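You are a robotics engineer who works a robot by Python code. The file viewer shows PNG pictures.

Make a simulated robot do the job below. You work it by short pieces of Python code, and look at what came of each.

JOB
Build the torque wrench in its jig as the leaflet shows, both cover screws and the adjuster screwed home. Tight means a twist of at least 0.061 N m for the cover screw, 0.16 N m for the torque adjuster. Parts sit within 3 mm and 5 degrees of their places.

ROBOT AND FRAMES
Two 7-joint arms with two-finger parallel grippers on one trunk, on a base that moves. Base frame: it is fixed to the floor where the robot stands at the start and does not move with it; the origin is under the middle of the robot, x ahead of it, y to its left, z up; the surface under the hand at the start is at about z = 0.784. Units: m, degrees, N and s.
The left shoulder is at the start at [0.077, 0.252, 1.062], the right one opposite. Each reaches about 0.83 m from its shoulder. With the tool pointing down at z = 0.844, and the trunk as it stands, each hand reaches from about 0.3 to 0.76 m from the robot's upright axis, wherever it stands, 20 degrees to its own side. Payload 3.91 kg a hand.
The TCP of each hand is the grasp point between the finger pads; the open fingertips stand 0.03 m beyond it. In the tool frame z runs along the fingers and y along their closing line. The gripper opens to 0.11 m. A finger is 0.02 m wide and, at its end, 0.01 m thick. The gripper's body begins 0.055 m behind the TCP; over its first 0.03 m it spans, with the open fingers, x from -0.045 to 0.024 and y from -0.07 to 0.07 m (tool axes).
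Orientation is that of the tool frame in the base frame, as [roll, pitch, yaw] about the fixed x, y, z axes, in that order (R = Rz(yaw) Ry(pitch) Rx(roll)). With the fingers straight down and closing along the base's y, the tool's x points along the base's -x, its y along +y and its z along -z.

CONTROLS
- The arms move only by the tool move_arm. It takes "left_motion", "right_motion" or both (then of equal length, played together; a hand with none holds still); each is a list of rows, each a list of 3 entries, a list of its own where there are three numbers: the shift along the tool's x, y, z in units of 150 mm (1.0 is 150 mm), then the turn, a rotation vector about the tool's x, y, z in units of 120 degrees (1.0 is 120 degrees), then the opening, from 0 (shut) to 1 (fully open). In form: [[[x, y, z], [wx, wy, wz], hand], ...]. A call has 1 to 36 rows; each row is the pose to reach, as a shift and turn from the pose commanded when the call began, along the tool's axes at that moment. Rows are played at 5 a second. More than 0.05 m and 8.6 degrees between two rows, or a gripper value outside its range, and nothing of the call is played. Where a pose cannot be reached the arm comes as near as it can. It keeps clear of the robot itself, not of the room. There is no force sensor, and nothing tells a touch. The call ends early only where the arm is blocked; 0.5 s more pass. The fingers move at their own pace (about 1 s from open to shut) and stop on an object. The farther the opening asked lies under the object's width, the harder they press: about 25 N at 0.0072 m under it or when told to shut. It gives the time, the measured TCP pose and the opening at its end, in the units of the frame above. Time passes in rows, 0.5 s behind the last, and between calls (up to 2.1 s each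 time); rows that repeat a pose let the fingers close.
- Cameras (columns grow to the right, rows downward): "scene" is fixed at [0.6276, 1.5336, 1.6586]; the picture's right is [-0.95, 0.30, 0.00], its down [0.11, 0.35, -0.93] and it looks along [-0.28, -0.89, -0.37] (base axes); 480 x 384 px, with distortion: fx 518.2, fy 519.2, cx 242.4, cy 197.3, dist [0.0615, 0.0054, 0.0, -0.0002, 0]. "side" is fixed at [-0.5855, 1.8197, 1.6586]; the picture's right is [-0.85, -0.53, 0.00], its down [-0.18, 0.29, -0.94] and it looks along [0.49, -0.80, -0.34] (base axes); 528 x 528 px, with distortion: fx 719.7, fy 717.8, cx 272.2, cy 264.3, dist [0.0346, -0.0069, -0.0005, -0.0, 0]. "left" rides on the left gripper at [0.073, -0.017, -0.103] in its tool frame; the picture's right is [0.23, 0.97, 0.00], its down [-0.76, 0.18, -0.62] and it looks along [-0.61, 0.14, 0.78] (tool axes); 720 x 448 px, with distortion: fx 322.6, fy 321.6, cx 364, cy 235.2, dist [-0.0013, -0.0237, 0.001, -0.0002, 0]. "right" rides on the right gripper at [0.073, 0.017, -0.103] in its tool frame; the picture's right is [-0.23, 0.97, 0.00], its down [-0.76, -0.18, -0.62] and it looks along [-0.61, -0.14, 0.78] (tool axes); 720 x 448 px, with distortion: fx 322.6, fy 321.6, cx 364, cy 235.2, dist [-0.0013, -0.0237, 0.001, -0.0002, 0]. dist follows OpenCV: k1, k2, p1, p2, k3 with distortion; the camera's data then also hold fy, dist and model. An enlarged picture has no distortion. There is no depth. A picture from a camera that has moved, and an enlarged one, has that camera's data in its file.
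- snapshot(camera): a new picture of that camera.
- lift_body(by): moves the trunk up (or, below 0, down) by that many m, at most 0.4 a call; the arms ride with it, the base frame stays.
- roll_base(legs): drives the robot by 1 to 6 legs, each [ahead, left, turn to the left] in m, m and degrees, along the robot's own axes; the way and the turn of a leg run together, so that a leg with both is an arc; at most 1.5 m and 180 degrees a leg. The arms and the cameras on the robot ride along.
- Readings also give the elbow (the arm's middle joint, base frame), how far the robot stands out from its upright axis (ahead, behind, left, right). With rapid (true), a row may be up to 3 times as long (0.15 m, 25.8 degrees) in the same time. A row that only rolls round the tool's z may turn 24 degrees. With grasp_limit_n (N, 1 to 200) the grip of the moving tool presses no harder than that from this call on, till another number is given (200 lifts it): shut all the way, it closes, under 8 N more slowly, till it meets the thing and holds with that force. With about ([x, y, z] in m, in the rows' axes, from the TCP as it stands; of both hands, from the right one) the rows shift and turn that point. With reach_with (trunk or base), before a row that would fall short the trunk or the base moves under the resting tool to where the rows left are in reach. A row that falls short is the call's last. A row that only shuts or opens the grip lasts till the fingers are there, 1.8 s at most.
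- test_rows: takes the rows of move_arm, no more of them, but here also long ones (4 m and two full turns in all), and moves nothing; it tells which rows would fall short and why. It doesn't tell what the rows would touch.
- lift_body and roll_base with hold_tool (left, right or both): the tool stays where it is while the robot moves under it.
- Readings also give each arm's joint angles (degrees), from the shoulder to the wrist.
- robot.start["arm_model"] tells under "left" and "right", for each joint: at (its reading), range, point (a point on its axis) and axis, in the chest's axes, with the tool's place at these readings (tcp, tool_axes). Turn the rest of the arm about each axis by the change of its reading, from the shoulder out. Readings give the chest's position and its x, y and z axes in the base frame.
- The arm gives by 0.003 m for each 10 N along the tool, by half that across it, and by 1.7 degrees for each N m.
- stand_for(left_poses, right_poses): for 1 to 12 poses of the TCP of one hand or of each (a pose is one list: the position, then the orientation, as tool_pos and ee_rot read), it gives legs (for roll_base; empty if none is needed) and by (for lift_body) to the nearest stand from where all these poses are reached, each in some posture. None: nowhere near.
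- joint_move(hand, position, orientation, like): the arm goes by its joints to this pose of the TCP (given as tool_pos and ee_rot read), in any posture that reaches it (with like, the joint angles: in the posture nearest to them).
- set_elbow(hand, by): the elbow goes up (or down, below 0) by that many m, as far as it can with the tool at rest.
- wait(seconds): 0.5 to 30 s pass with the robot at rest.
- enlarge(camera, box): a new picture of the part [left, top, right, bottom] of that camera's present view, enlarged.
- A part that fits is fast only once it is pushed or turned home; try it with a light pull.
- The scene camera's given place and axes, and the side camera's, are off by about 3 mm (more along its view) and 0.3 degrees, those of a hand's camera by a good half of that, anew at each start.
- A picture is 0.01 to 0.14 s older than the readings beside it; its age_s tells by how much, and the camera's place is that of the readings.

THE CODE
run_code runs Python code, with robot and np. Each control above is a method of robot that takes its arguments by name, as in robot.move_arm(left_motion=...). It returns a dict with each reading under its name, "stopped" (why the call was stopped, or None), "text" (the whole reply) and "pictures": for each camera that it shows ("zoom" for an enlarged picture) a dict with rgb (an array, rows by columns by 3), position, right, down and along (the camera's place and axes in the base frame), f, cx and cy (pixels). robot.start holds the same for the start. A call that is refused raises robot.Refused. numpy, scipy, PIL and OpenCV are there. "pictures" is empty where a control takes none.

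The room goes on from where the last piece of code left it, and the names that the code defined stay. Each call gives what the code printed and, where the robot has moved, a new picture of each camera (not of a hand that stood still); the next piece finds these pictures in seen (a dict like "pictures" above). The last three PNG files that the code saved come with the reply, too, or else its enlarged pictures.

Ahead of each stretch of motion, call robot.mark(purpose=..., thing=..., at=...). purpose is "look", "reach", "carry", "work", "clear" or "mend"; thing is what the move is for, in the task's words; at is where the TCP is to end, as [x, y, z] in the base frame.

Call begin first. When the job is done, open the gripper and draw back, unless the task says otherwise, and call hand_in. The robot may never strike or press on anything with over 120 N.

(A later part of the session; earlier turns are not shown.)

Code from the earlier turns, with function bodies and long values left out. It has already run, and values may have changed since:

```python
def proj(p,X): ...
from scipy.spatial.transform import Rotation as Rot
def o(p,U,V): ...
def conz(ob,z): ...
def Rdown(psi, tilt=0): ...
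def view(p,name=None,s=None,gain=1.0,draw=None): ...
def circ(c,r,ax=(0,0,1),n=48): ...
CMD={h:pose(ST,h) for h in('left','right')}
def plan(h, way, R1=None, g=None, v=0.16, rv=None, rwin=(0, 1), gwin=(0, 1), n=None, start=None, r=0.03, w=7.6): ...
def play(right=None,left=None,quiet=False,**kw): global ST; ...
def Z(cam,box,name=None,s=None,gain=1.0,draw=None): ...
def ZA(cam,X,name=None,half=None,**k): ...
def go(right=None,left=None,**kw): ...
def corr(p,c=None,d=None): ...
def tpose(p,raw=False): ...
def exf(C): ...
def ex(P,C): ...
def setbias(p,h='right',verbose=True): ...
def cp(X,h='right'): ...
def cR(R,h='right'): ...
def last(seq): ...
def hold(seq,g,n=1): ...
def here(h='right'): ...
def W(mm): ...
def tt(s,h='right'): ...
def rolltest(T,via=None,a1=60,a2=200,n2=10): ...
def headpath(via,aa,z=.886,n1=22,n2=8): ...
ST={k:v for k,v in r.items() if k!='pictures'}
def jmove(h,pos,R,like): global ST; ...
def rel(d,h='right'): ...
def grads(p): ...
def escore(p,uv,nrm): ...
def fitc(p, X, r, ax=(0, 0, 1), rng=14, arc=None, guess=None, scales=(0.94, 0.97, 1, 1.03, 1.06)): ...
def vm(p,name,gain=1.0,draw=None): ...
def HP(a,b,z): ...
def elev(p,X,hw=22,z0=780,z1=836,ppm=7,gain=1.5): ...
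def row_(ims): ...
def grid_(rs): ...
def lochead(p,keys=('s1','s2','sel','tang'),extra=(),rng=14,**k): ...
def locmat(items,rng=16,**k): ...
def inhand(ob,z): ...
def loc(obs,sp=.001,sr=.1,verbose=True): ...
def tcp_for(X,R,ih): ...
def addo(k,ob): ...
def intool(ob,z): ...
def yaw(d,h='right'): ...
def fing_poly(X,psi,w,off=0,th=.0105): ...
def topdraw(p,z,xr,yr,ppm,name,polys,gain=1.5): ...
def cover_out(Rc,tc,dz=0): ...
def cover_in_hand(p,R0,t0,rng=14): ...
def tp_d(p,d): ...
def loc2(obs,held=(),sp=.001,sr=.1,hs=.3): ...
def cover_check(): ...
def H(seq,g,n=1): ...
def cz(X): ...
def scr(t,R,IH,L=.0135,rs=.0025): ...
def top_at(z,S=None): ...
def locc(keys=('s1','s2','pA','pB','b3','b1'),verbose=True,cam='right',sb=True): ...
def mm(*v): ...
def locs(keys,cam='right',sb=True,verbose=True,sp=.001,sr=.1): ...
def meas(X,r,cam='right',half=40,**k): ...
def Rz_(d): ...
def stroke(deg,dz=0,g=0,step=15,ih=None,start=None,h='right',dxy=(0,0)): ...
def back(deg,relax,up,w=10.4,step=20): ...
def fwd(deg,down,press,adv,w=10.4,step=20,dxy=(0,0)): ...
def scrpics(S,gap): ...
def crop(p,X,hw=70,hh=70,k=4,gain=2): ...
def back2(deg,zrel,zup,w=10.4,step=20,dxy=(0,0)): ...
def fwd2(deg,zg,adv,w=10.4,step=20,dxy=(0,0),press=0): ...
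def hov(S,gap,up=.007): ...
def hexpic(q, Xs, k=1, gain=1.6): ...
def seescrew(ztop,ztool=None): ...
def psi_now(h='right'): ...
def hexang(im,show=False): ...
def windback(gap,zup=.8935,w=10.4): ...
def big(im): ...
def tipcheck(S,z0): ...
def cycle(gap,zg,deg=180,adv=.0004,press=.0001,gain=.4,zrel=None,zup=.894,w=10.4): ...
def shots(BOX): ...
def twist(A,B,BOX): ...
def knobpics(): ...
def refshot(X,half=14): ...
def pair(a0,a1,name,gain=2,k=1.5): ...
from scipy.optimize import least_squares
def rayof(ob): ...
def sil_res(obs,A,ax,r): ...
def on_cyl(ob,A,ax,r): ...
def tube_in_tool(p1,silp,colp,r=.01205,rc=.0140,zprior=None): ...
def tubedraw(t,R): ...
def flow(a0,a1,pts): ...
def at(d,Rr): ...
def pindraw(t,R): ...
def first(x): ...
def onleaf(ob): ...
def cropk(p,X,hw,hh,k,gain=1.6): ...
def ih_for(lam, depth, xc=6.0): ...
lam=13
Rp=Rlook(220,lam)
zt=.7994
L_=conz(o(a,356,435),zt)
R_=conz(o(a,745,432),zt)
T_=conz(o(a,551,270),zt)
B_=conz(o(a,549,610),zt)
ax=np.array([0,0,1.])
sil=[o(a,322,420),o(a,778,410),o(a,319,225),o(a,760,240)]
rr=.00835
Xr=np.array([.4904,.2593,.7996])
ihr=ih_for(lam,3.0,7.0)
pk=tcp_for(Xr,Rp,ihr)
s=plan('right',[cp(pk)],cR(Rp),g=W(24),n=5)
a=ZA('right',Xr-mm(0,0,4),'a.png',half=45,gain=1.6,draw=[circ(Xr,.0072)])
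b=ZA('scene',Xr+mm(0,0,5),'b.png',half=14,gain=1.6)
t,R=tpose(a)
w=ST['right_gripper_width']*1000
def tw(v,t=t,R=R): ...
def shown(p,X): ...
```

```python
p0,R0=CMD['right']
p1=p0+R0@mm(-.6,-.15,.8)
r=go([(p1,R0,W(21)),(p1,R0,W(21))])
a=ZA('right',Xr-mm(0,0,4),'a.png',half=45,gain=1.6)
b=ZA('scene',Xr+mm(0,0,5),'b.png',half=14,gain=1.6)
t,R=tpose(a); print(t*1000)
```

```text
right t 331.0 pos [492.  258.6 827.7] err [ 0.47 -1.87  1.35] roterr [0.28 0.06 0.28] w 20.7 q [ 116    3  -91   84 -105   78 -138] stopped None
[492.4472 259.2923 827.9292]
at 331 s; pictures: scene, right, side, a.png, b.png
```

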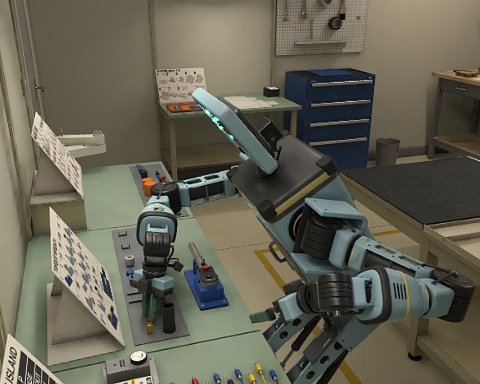

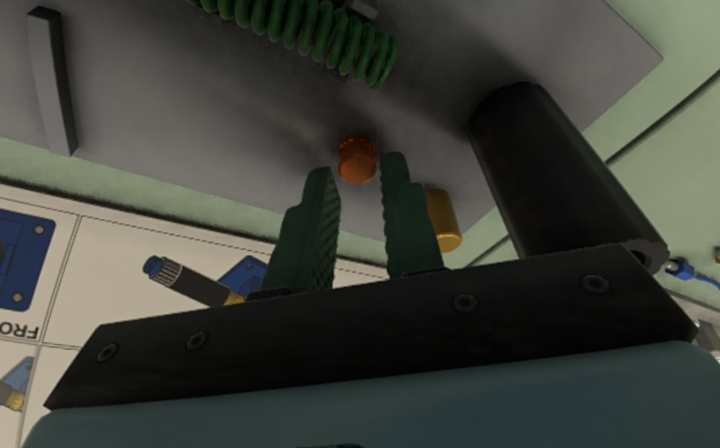

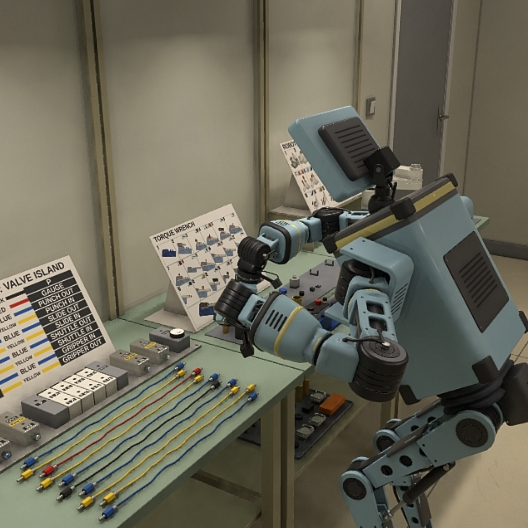

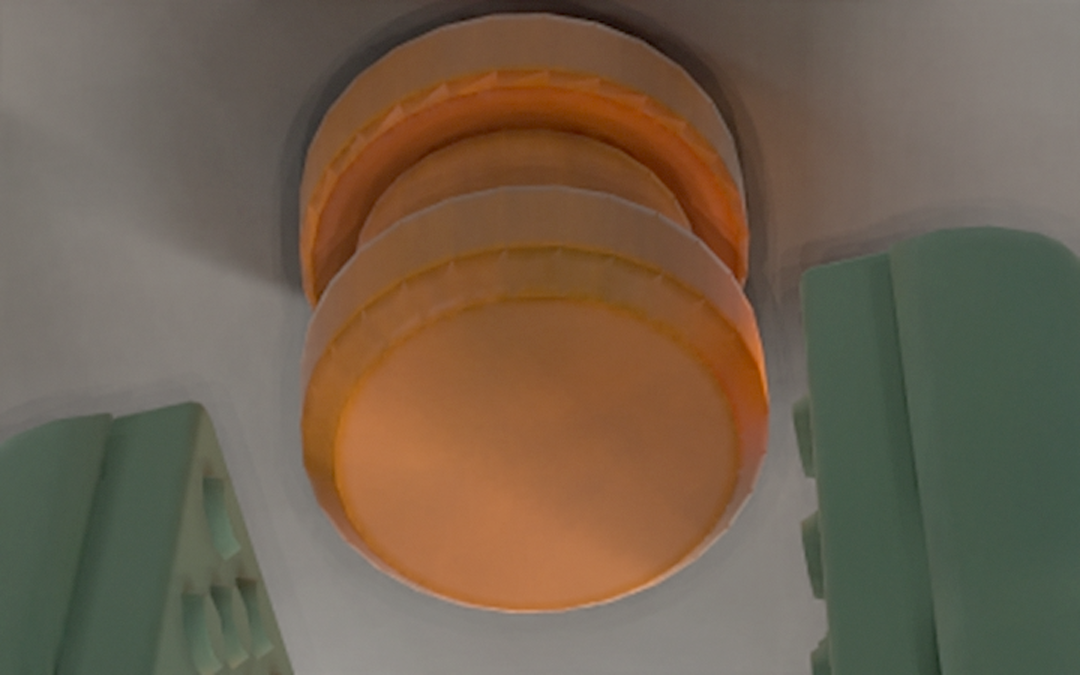

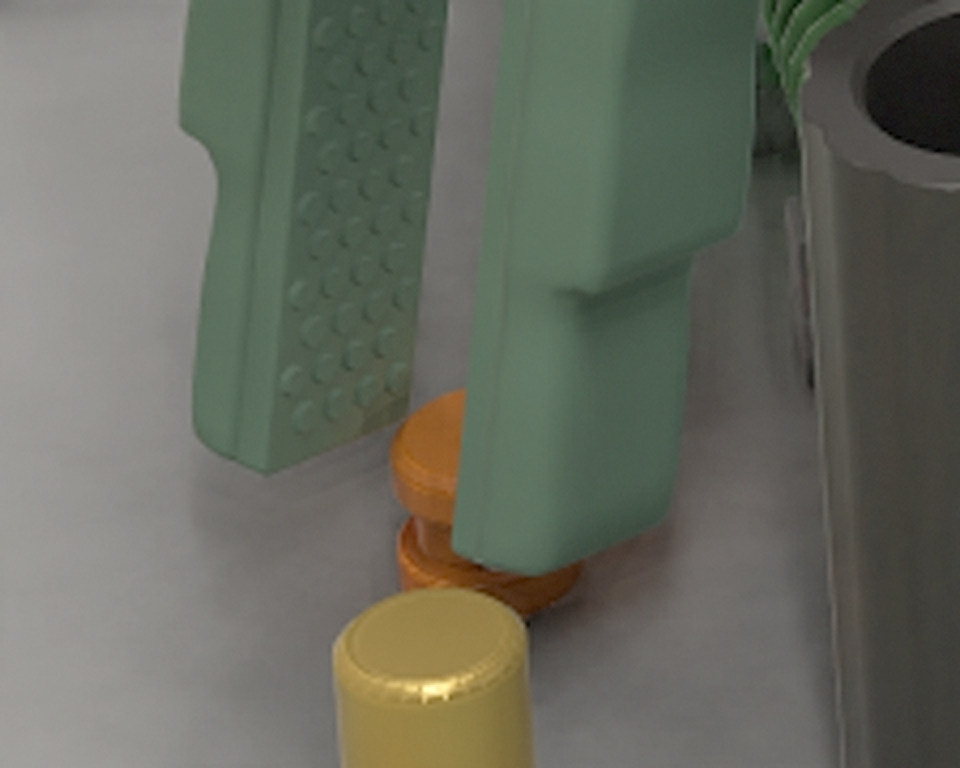

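```python
t,R=tpose(a); w=ST['right_gripper_width']*1000
def tw(v,t=t,R=R): return t+R@np.array(v,float)/1000
obsf=(((-9.5,-w/2-1,30.5),(268,473)),((9.5,-w/2-1,30.5),(408,415)),((-9.5,w/2+1,30.5),(454,551)))
off=np.mean([np.array(uv)-shown(b,tw(v)) for v,uv in obsf],0); print(off,[np.round(np.array(uv)-shown(b,tw(v))-off,1) for v,uv in obsf])
for zz in (27,27.5,28,28.5):
    X=intool(o(a,537,449),zz/1000)*1000
    print(zz,np.round(X,2),np.round(shown(b,tw(X))+off,1))
```

```text
[22.2127 -4.0005] [array([ 1.1, -0.3]), array([1. , 0.3]), array([-2.1, -0. ])]
27 [ 6.54  0.68 27.  ] [488.3 428.4]
27.5 [ 6.29  0.61 27.5 ] [485.4 434. ]
28 [ 6.04  0.54 28.  ] [482.5 439.7]
28.5 [ 5.79  0.47 28.5 ] [479.6 445.3]
at 331 s; pictures: none, as the robot has not moved
```

```python
p0,R0=CMD['right']
r=play([(p0,R0,0),(p0,R0,0)],grasp_limit_n=8)
a=ZA('right',Xr-mm(0,0,4),'a.png',half=45,gain=1.6)
b=ZA('scene',Xr+mm(0,0,5),'b.png',half=14,gain=1.6)
```

```text
right t 332.0 pos [492.  258.7 827.9] err [ 0.47 -1.77  1.55] roterr [0.28 0.06 0.28] w 16.1 q [ 116    3  -91   84 -105   78 -138] stopped None
at 332 s; pictures: scene, right, side, a.png, b.png
```

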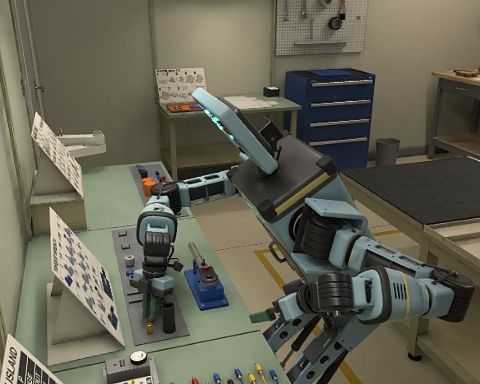

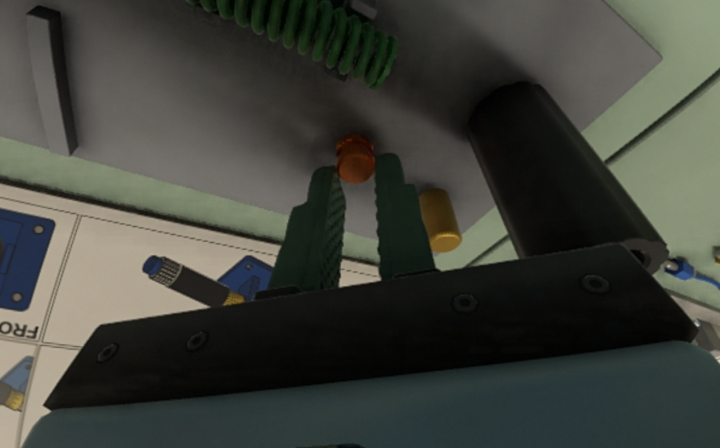

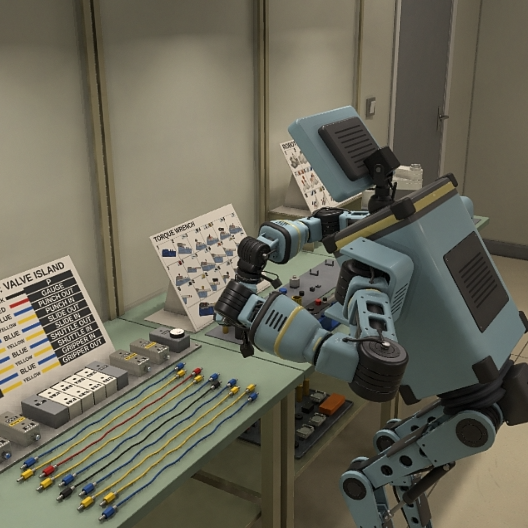

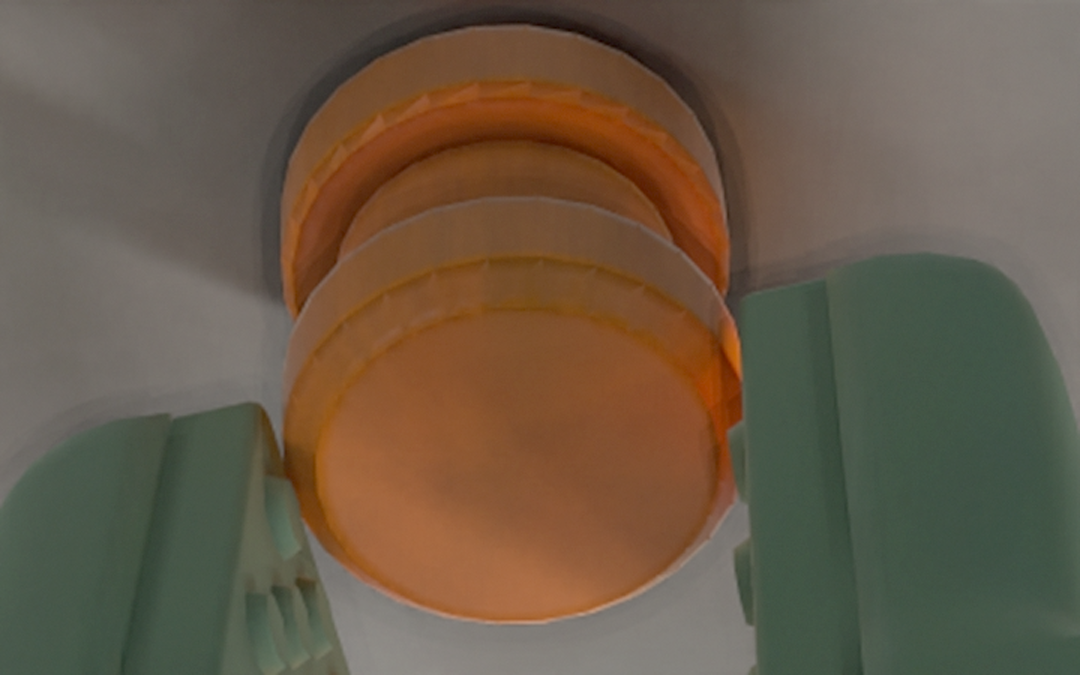

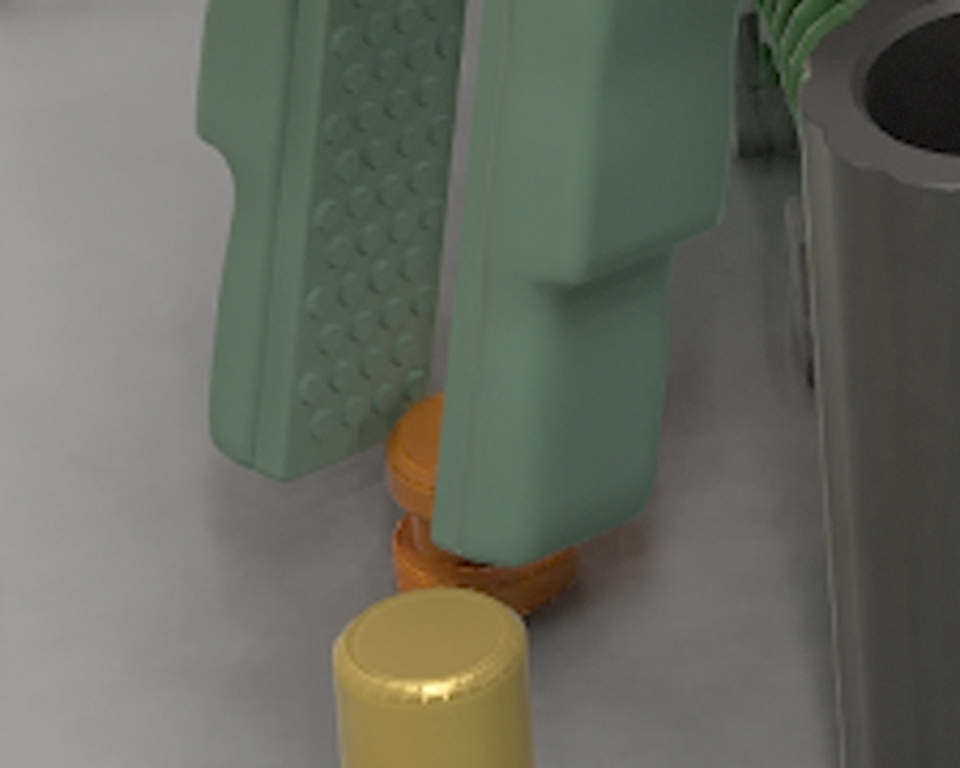

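```python
a_g=a
Rins=Rdown(90,90-lam)
ihr=mm(6.3,0,27.5)
pins=tcp_for(mm(299,-73-3,839.6),Rins,ihr)
robot.mark(purpose='carry',thing='roller',at=[float(v) for v in pins])
p0,R0=CMD['right']
r=go(plan('right',[p0+mm(0,0,14)],n=3))
a=Z('right',[310,115,400,205],'a.png',gain=1.6)
print(intool(fitc(a,tpose(a)[0]+tpose(a)[1]@ihr,.0072,scales=(1,)),.0275)*1000)
view(a,'a.png',gain=1.6,draw=[circ(tpose(a)[0]+tpose(a)[1]@ihr,.0072),circ(tpose(a)[0]+tpose(a)[1]@ihr-mm(0,0,14.85),.00845)])
```

```text
right t 332.9 pos [490.2 260.5 841.4] err [-1.33  0.03  1.05] roterr [0.28 0.06 0.28] w 16.1 q [ 118    3  -90   84 -104   79 -138] stopped None
[ 6.0426 -0.1201 27.5   ]
at 333 s; pictures: scene, right, side, a.png
```

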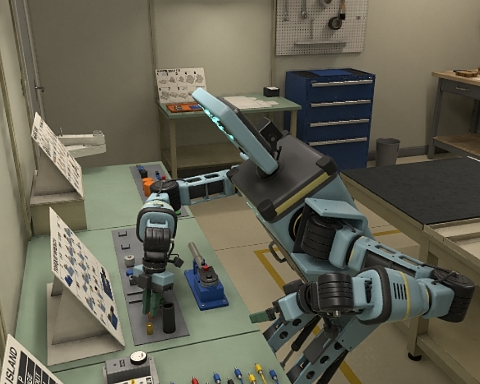

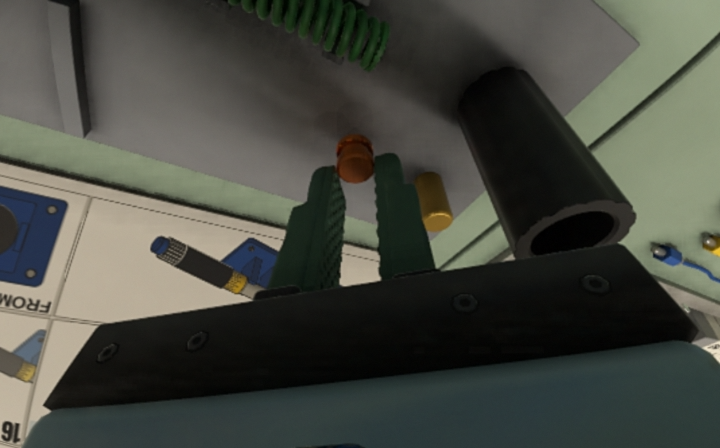

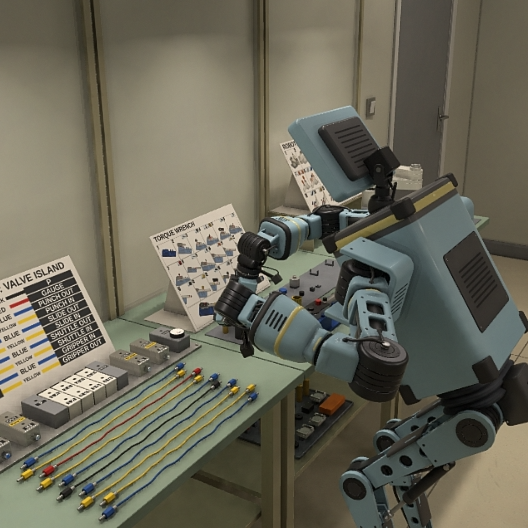

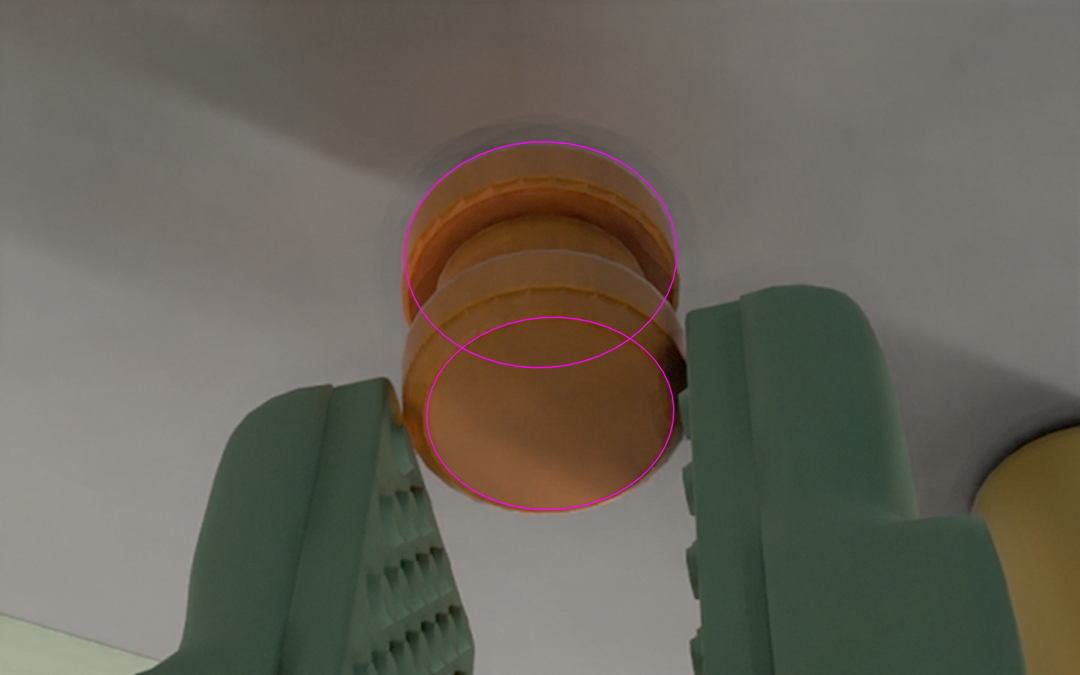

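```python
def boxpts(x,y,z,st=10):
    g=[np.linspace(a,b,max(2,int(np.ceil((b-a)/st))+1)) for a,b in (x,y,z)]
    G=np.stack(np.meshgrid(*g),-1).reshape(-1,3)
    k=np.zeros(len(G),bool)
    for i,(a,b) in enumerate((x,y,z)): k|=(G[:,i]==a)|(G[:,i]==b)
    return G[k]
def cylpts(r,z0,z1,st=12,c=(0,0)):
    t=np.linspace(0,2*np.pi,24,endpoint=False); z=np.linspace(z0,z1,int(abs(z1-z0)/st)+2)
    return np.array([[c[0]+r*np.cos(a),c[1]+r*np.sin(a),b] for a in t for b in z])
BODY=np.vstack([boxpts((-45,24),(-70,70),(-85,-55),6),boxpts((-40,30),(-68,68),(-115,-85)),cylpts(50,-115,-230)])
def handpts(w,h='right'):
    sy=1 if h=='right' else -1
    cam=boxpts((55,98),(sy*17-24,sy*17+24),(-135,-92))
    f=[boxpts((-10,10),(w/2,w/2+11),(0,30.5),4),boxpts((-10,10),(w/2,w/2+16),(-55,8),6)]
    f+= [a*[1,-1,1] for a in f]
    return {'fing':np.vstack(f),'body':BODY,'cam':cam}
OBS={'sleeve':('cyl',448.5,313.7,17.5,864),'plunger':('cyl',502.1,312.6,8.5,816),'ring':('cyl',430,35.4,15.3,810),'adj':('cyl',511,-91,16.5,825),'cap':('cyl',510,-29,12,798),'puck':('cyl',455.8,-41.9,8.5,798),
     'spring':('box',438,457,180,250,806),'gstand':('box',497,526,15,44,808),'jig':('box',268,330,112,222,867),'tube':('box',287,311,-73,117,862),'table':('box',240,900,-600,900,784)}
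def dist_obs(X,ob):
    if ob[0]=='cyl':
        dh=np.hypot(X[:,0]-ob[1],X[:,1]-ob[2])-ob[3]; dz=X[:,2]-ob[4]
    else:
        dx=np.maximum(ob[1]-X[:,0],X[:,0]-ob[2]);dy=np.maximum(ob[3]-X[:,1],X[:,1]-ob[4])
        dh=np.where((dx>0)&(dy>0),np.hypot(dx,dy),np.maximum(dx,dy)); dz=X[:,2]-ob[5]
    return np.where((dh>0)&(dz>0),np.hypot(dh,dz),np.maximum(dh,dz)).min()
def clear(s,h='right',held=None,wmin=0,lim=25,skip=()):
    out={}
    for i,(p,R,g) in enumerate(s):
        hp=handpts(max(g*110,wmin),h)
        if held is not None: hp['held']=held
        for n,pts in hp.items():
            X=pts@R.T+p*1000
            for k,ob in OBS.items():
                if k in skip: continue
                d=dist_obs(X,ob)
                if d<lim and d<out.get((n,k),(1e9,))[0]: out[(n,k)]=(round(float(d),1),i)
    print(out)
pre=tcp_for(mm(299,-73-32-16,839.6),Rins,ihr)
p0,R0=CMD['right']
s=plan('right',[p0+mm(-5,-12,55),mm(400,-20,935),pre+mm(5,-5,45),pre],Rins,rwin=(.08,.9),v=.15,r=.05)
print(len(s),tt(s)); clear(s,held=boxpts((0,18),(-8,8),(27,45),8),wmin=16)
```

```text
26 OK
{('fing', 'plunger'): (21.5, 0), ('held', 'spring'): (23.4, 0), ('held', 'table'): (13.9, 0), ('fing', 'tube'): (23.9, 20), ('held', 'tube'): (23.6, 21), ('body', 'table'): (24.2, 25)}
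at 333 s; pictures: scene, side
```

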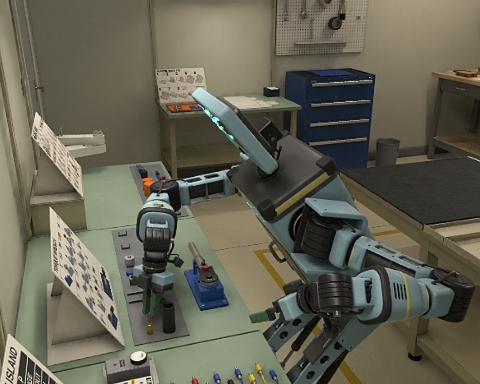

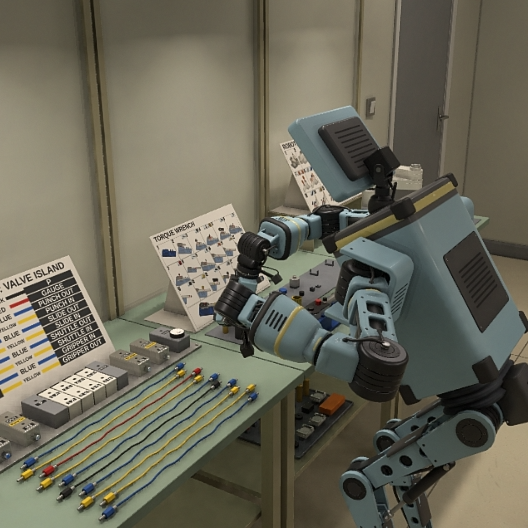

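```python
r=play(s)
M0=mm(299,-73,839.6)
a=ZA('right',M0+mm(0,-12,0),'a.png',half=65,gain=1.6,draw=[circ(M0,.012,(0,1,0)),circ(M0,.0088,(0,1,0))])
```

```text
right t 338.6 pos [ 297.2 -150.4  838.8] err [-1.8  -1.19 -0.85] roterr [-0.1  -0.11  0.21] w 16.1 q [  70   93  -75  114  -11   62 -122] stopped None
at 339 s; pictures: scene, right, side, a.png
```

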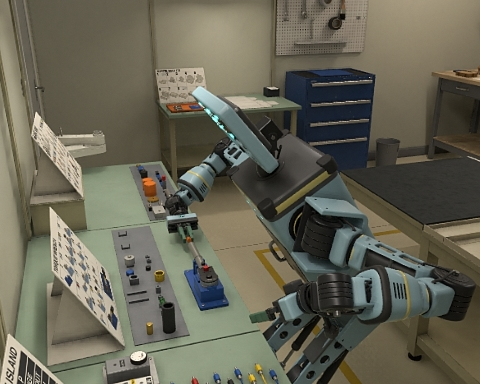

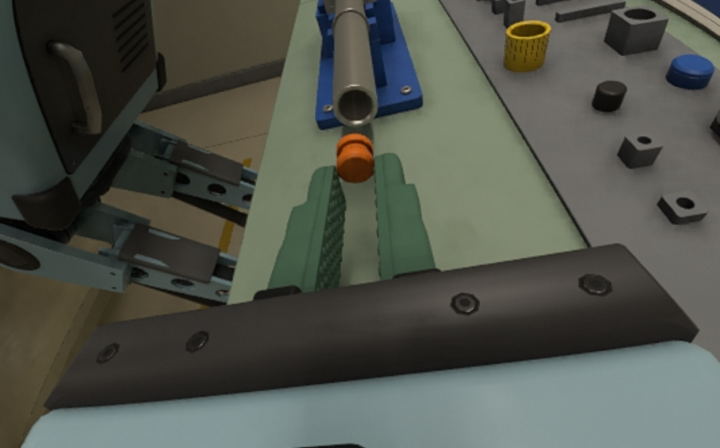

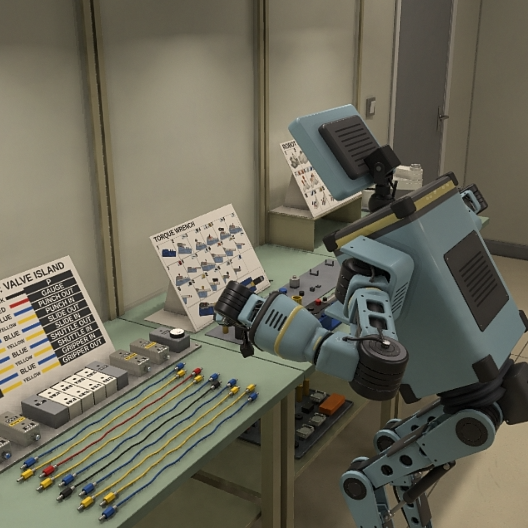

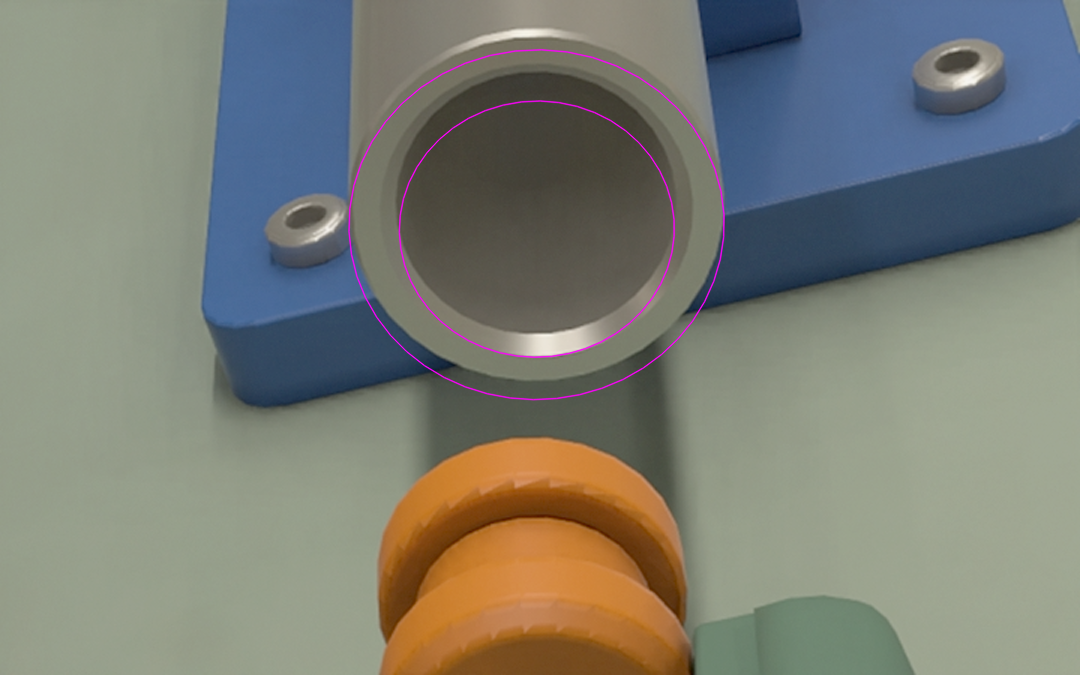

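```python
q=locs(['b3','b4','ring','gstand'])
am=ZA('right',M0+mm(0,0,1.5),None,half=42)
ob=fitc(am,M0+mm(0,0,1.6),.0099,ax=(0,1,0),scales=(.97,.985,1,1.015,1.03)); print(am['lastfit'])
oo,d=rayof(ob)
for yy in (-75,-73,-71,-69): print(np.round((oo+d*(yy/1000-oo[1])/d[1])*1000,2))
Mc=oo+d*(-.073-oo[1])/d[1]
view(am,'a.png',gain=1.3,draw=[circ(Mc,.0099,(0,1,0)),(circ(Mc+mm(0,1,0),.0089,(0,1,0)),(0,255,0)),(circ(Mc+mm(0,.5,0),.012,(0,1,0)),(0,255,255))])
t,R=tpose(am); Xr_=t+R@ihr; axr=R@np.array([np.sin(np.radians(lam)),0,np.cos(np.radians(lam))]); print(Xr_*1000,axr)
b=Z('right',[310,115,400,205],'b.png',gain=1.3,draw=[circ(Xr_,.0072,axr),circ(Xr_+axr*.01485,.00845,axr)])
c=ZA('scene',M0+mm(0,-15,0),'c.png',half=16,gain=1.5,draw=[circ(Mc,.012,(0,1,0)),circ(Xr_+axr*.01485,.00845,axr)])
```

```text
raw {'b3': [0.81, 2.03], 'b4': [0.22, 1.94], 'ring': [1.77, 1.66], 'gstand': [2.58, 2.59]}
loc [-0.71  0.19 -1.09] [-0.015  0.001 -0.015] res px [ 0.1  0.4  0.4 -0.  -2.6 -2.6  0.7  1. ]
fit {'b3': [-0.0, 0.08], 'b4': [-0.03, 0.01], 'ring': [0.01, -0.76], 'gstand': [0.07, 0.25]}
true [ 297.25 -150.78  838.8 ] bias [-1.75 -1.56 -0.85] [ 0.01 -0.16  0.13]
(2.23, 9.9, array([-4. , -2.5]))
[299.01 -75.   842.52]
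[298.8  -73.   841.42]
[298.59 -71.   840.32]
[298.38 -69.   839.22]
[ 297.1823 -122.5628  838.7518] [-0.0022  1.      0.0002]
at 339 s; pictures: a.png, b.png, c.png
```

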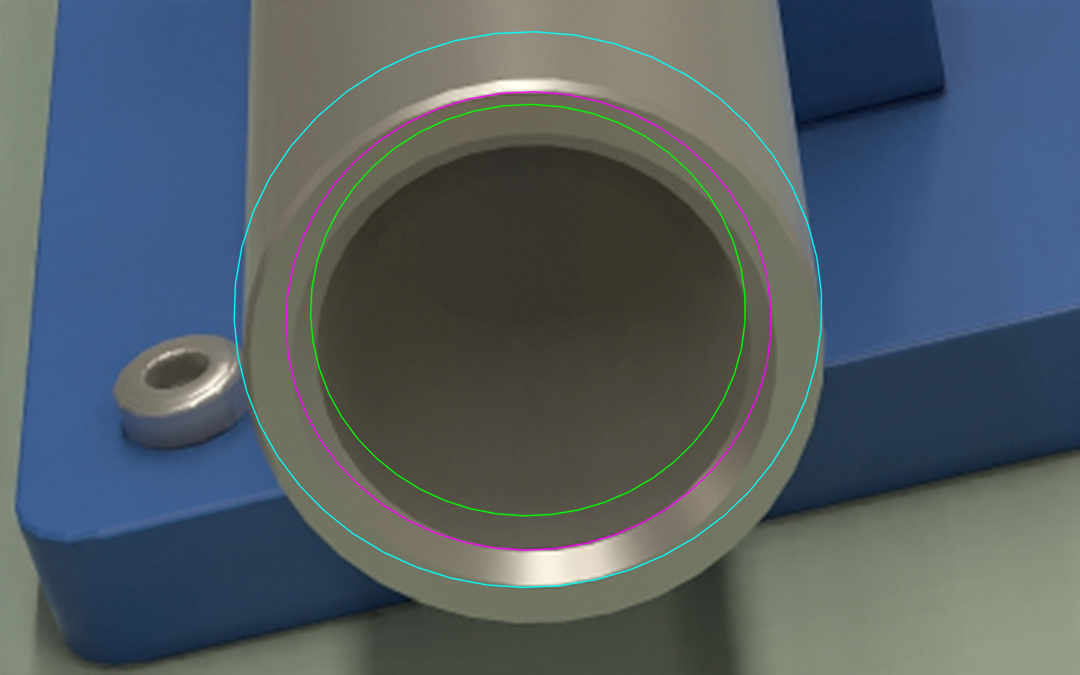

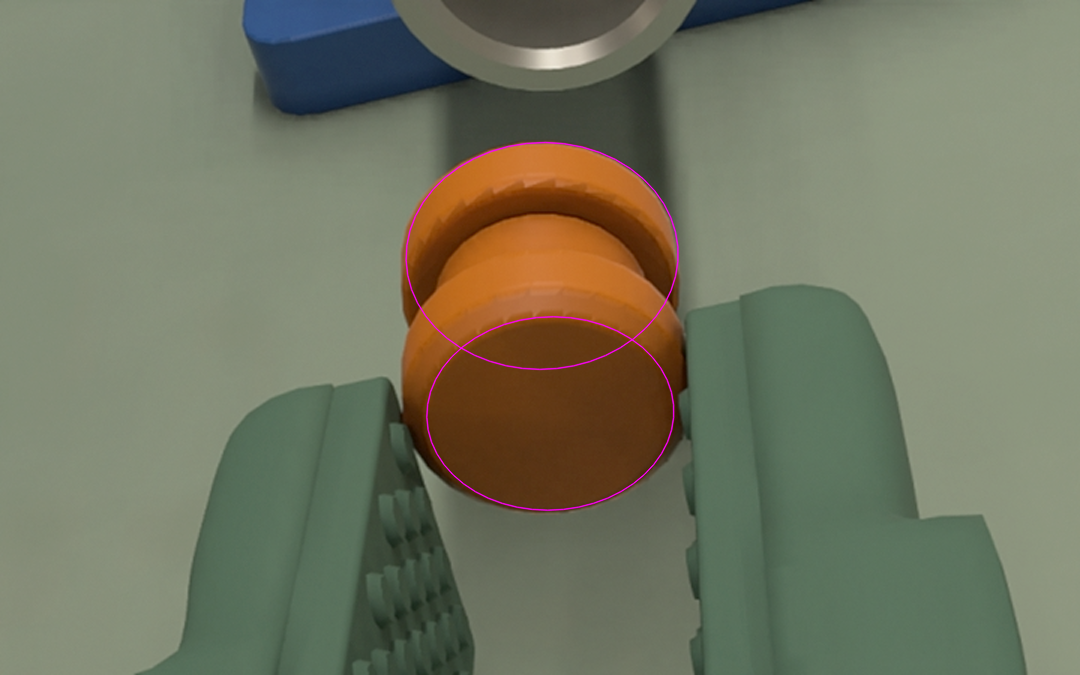

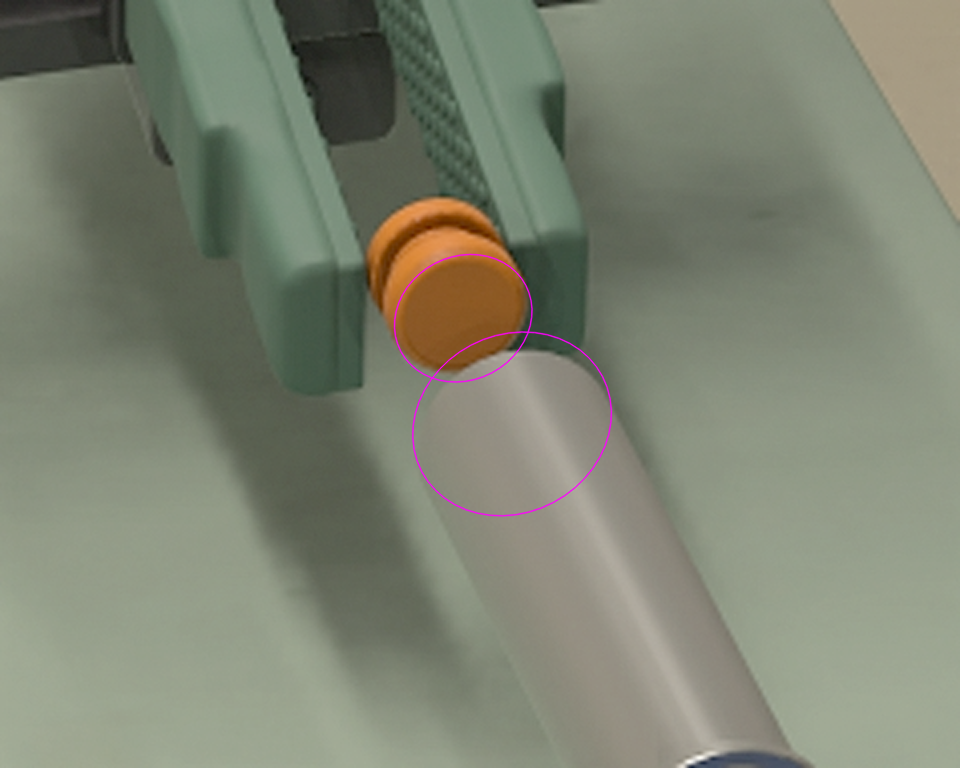

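```python
def edge_fit(p,X,r,ax,rng=3,**k):
    return fitc(p,X,r,ax=ax,rng=rng,**k)
def cres(ob,C,r,ax):
    # distance (m) of the ray's hit on the circle's plane from the circle
    oo,d=rayof(ob); ax=np.array(ax,float); X=oo+d*((C-oo)@ax)/(d@ax); return np.linalg.norm(X-C)-r
Y=np.array([0,1.,0])
ch=[o(am,*uv) for uv in ((535,133),(540,587),(293,365),(776,355))]
of=[o(am,*uv) for uv in ((535,94),(540,623),(252,370),(820,355))]
bo=[o(am,*uv) for uv in ((535,146),(540,549),(317,352),(750,345))]
for yy in (-74,-73,-72,-71,-70):
    def f(v):
        C=np.array([v[0],yy/1000,v[1]])
        return np.array([cres(k,C,v[2],Y) for k in ch]+[cres(k,C,v[3],Y) for k in of]+[cres(k,C+Y*v[5],v[4],Y) for k in bo])*1000
    s_=least_squares(f,[.299,.84,.0099,.0115,.0089,.001],x_scale=1e-3)
    C=np.array([s_.x[0],yy/1000,s_.x[1]])
    print(yy,np.round(s_.x*1000,2),np.round(np.abs(s_.fun).max(),2),np.round(np.array(sil_res([o(am,248,150),o(am,800,130)],C,Y,0))*1000,2))
c=ZA('scene',M0+mm(0,-15,0),'c.png',half=12,gain=1.5)
```

```text
-74 [298.76 840.19   9.89  11.57   8.85   1.22] 0.08 [11.92 12.03]
-73 [298.65 839.63   9.95  11.65   8.91   1.23] 0.08 [12.   12.11]
-72 [298.54 839.07  10.01  11.72   8.96   1.24] 0.08 [12.07 12.18]
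-71 [298.44 838.51  10.07  11.79   9.02   1.25] 0.08 [12.15 12.26]
-70 [298.33 837.95  10.14  11.86   9.07   1.26] 0.08 [12.22 12.33]
at 339 s; pictures: c.png
```

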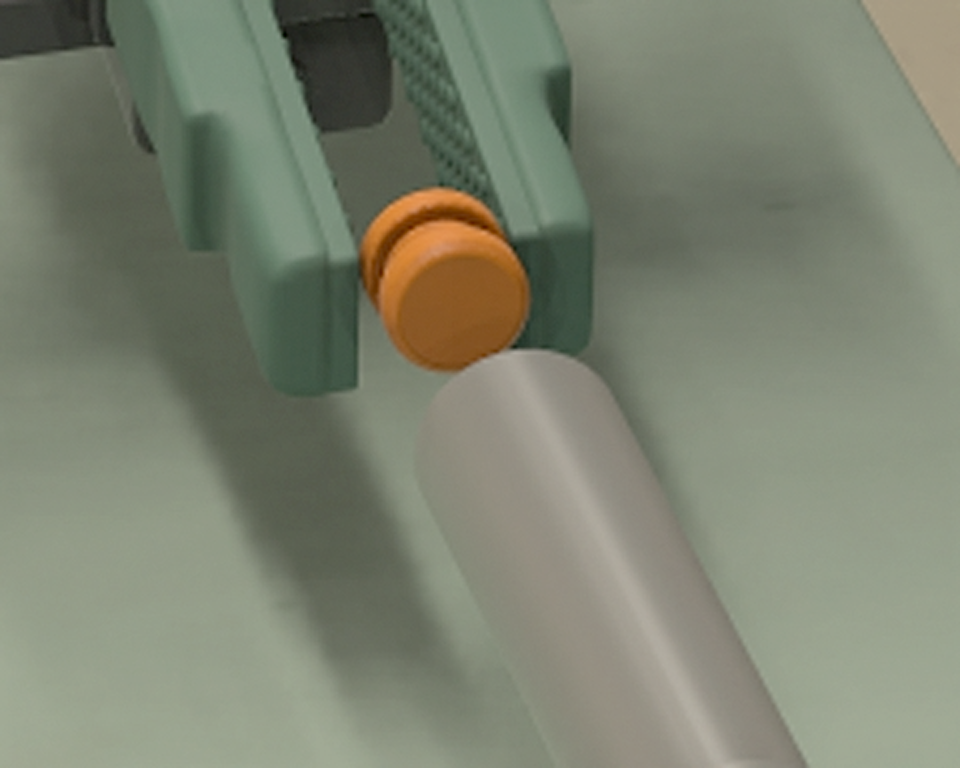

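```python
Fr=Xr_+axr*.016
obF=fitc(c,Fr,.0072,ax=axr,rng=10,scales=(1,),guess=(458,310)); print(c['lastfit'])
off=np.array(obF[1:])-proj(corr(c),Fr); print('scene off px',off)
def mouth_at(yy):
    return np.array([298.65+(-73-yy)*.108,yy,839.63+(-73-yy)*.56])/1000
best=[]
for yy in np.arange(-76,-68,.5):
    C=mouth_at(yy)+mm(0,.4,0)
    pts=circ(C,.012,Y,72)[:-1]; k=((pts-C)[:,2]+.3*(pts-C)[:,0])>.003
    uv=proj(corr(c),pts)+off; tg=np.roll(uv,-1,0)-np.roll(uv,1,0); n=np.c_[tg[:,1],-tg[:,0]]; n/=np.linalg.norm(n,axis=1)[:,None]
    best.append((yy,round(float(escore(c,uv[k][None],n[k][None])[0]),2)))
print(best)
yy=max(best,key=lambda t:t[1])[0]
cq=corr(c); sh=(np.array(cq['right'])*off[0]+np.array(cq['down'])*off[1])/c['f']*np.linalg.norm(Fr-cq['position']); print('shift mm',sh*1000)
view(c,'c.png',gain=1.5,draw=[circ(Fr+sh,.0072,axr),circ(mouth_at(yy)+mm(0,.4,0)+sh,.012,Y)])
```

```text
(3.42, 7.2, array([-3.1, -4.1]))
scene off px [-3.0654 -4.0842]
[(np.float64(-76.0), 0.52), (np.float64(-75.5), 0.65), (np.float64(-75.0), 0.59), (np.float64(-74.5), 0.49), (np.float64(-74.0), 0.65), (np.float64(-73.5), 0.78), (np.float64(-73.0), 0.91), (np.float64(-72.5), 1.62), (np.float64(-72.0), 3.14), (np.float64(-71.5), 4.31), (np.float64(-71.0), 1.95), (np.float64(-70.5), 0.65), (np.float64(-70.0), 0.59), (np.float64(-69.5), 0.49), (np.float64(-69.0), 0.48), (np.float64(-68.5), 0.5)]
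shift mm [ 0.5673 -0.5447  0.8726]
at 339 s; pictures: c.png
```

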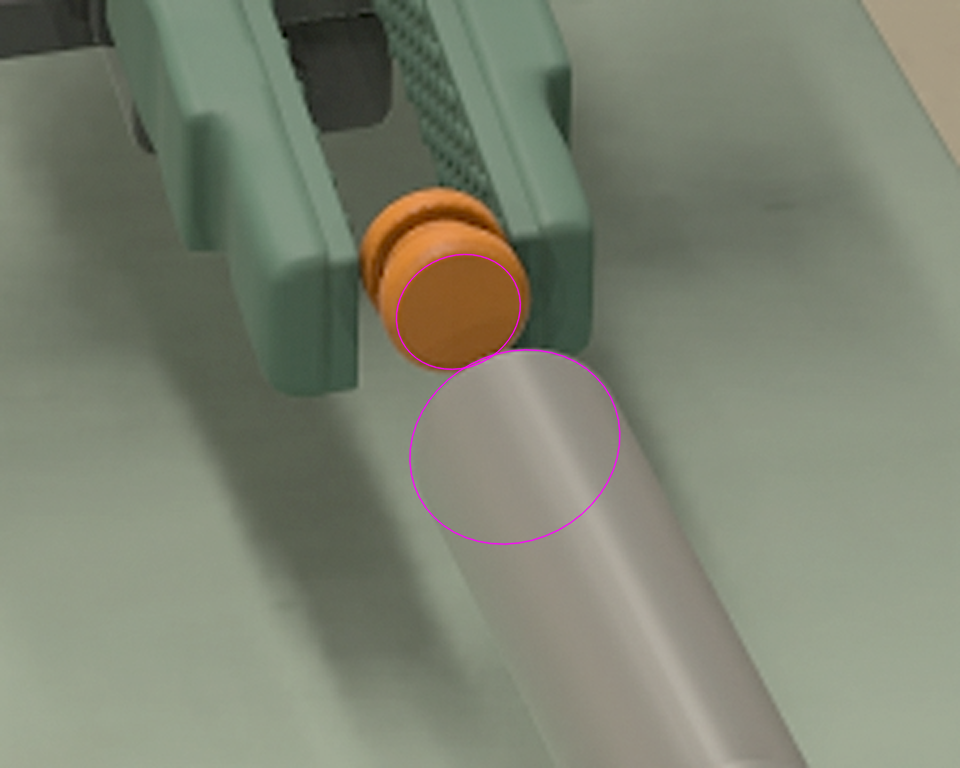

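```python
MO=mm(298.5,-72.2,839.2)
p0,R0=CMD['right']
d=(MO+mm(0,-3,0))-Fr; print(d*1000)
r=go(plan('right',[p0+d*[1,.5,1],p0+d],n=4,r=.005))
AXT=np.array([np.sin(np.radians(lam)),0,np.cos(np.radians(lam))])
def mouthfit(C,name='a.png',ih=None,L=.016,rp=.00845,half=48,axt=None,r_=.0117,arc=((0,0,1),-.1),gain=1.3):
    # the mouth's centre from the upper arc of the tube's outer edge; part in hand drawn too
    axt=AXT if axt is None else axt
    p=ZA('right',C+mm(0,-4,0),None,half=half)
    ob=fitc(p,C+mm(0,.4,0),.0121,ax=Y,rng=16,arc=arc,scales=(1,)); 
    oo,dd=rayof(ob); Cm=oo+dd*(C[1]+.0004-oo[1])/dd[1]-mm(0,.4,0)
    t,R=tpose(p); dr=[circ(Cm+mm(0,.4,0),.0121,Y),(circ(Cm,.01,Y),(0,255,255))]
    if ih is not None:
        X=t+R@ih; ax=R@axt; dr+=[(circ(X,.0072,ax),(0,255,0)),(circ(X+ax*(L-.00115),rp,ax),(0,255,0))]
        print('front',np.round((X+ax*L)*1000,2),'ax',np.round(ax,4),'mouth',np.round(Cm*1000,2),'mouth-front',np.round((Cm-X-ax*L)*1000,2),p['lastfit'])
    view(p,name,gain=gain,draw=dr); return p,Cm
q=locs(['b3','b4','gstand'])
am,Cm=mouthfit(MO,ih=ihr)
c=ZA('scene',MO+mm(0,-5,0),'c.png',half=12,gain=1.5)
```

```text
[ 1.3535 31.3629  0.4458]
right t 339.8 pos [ 299.4 -117.9  840.3] err [-0.95 -0.05  0.21] roterr [-0.1  -0.11  0.31] w 16.1 q [  70   91  -74  118  -12   56 -120] stopped None
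raw {'b3': [0.36, 0.08], 'b4': [0.08, 0.05], 'gstand': [1.22, 0.16]}
loc [-0.23  0.84 -0.54] [-0.008  0.008  0.022] res px [-0.   0.2  0.1 -0.2 -0.1 -0.1]
fit {'b3': [0.01, 0.03], 'b4': [-0.01, -0.02], 'gstand': [-0.0, -0.02]}
true [ 299.65 -118.46  840.12] bias [-0.71 -0.61  0.03] [-0.   -0.16  0.16]
front [299.53 -74.24 840.08] ax [-0.0028  1.     -0.    ] mouth [298.4  -72.2  838.36] mouth-front [-1.13  2.04 -1.71] (3.64, 12.1, array([ 1.6, 11. ]))
at 340 s; pictures: scene, right, side, a.png, c.png
```

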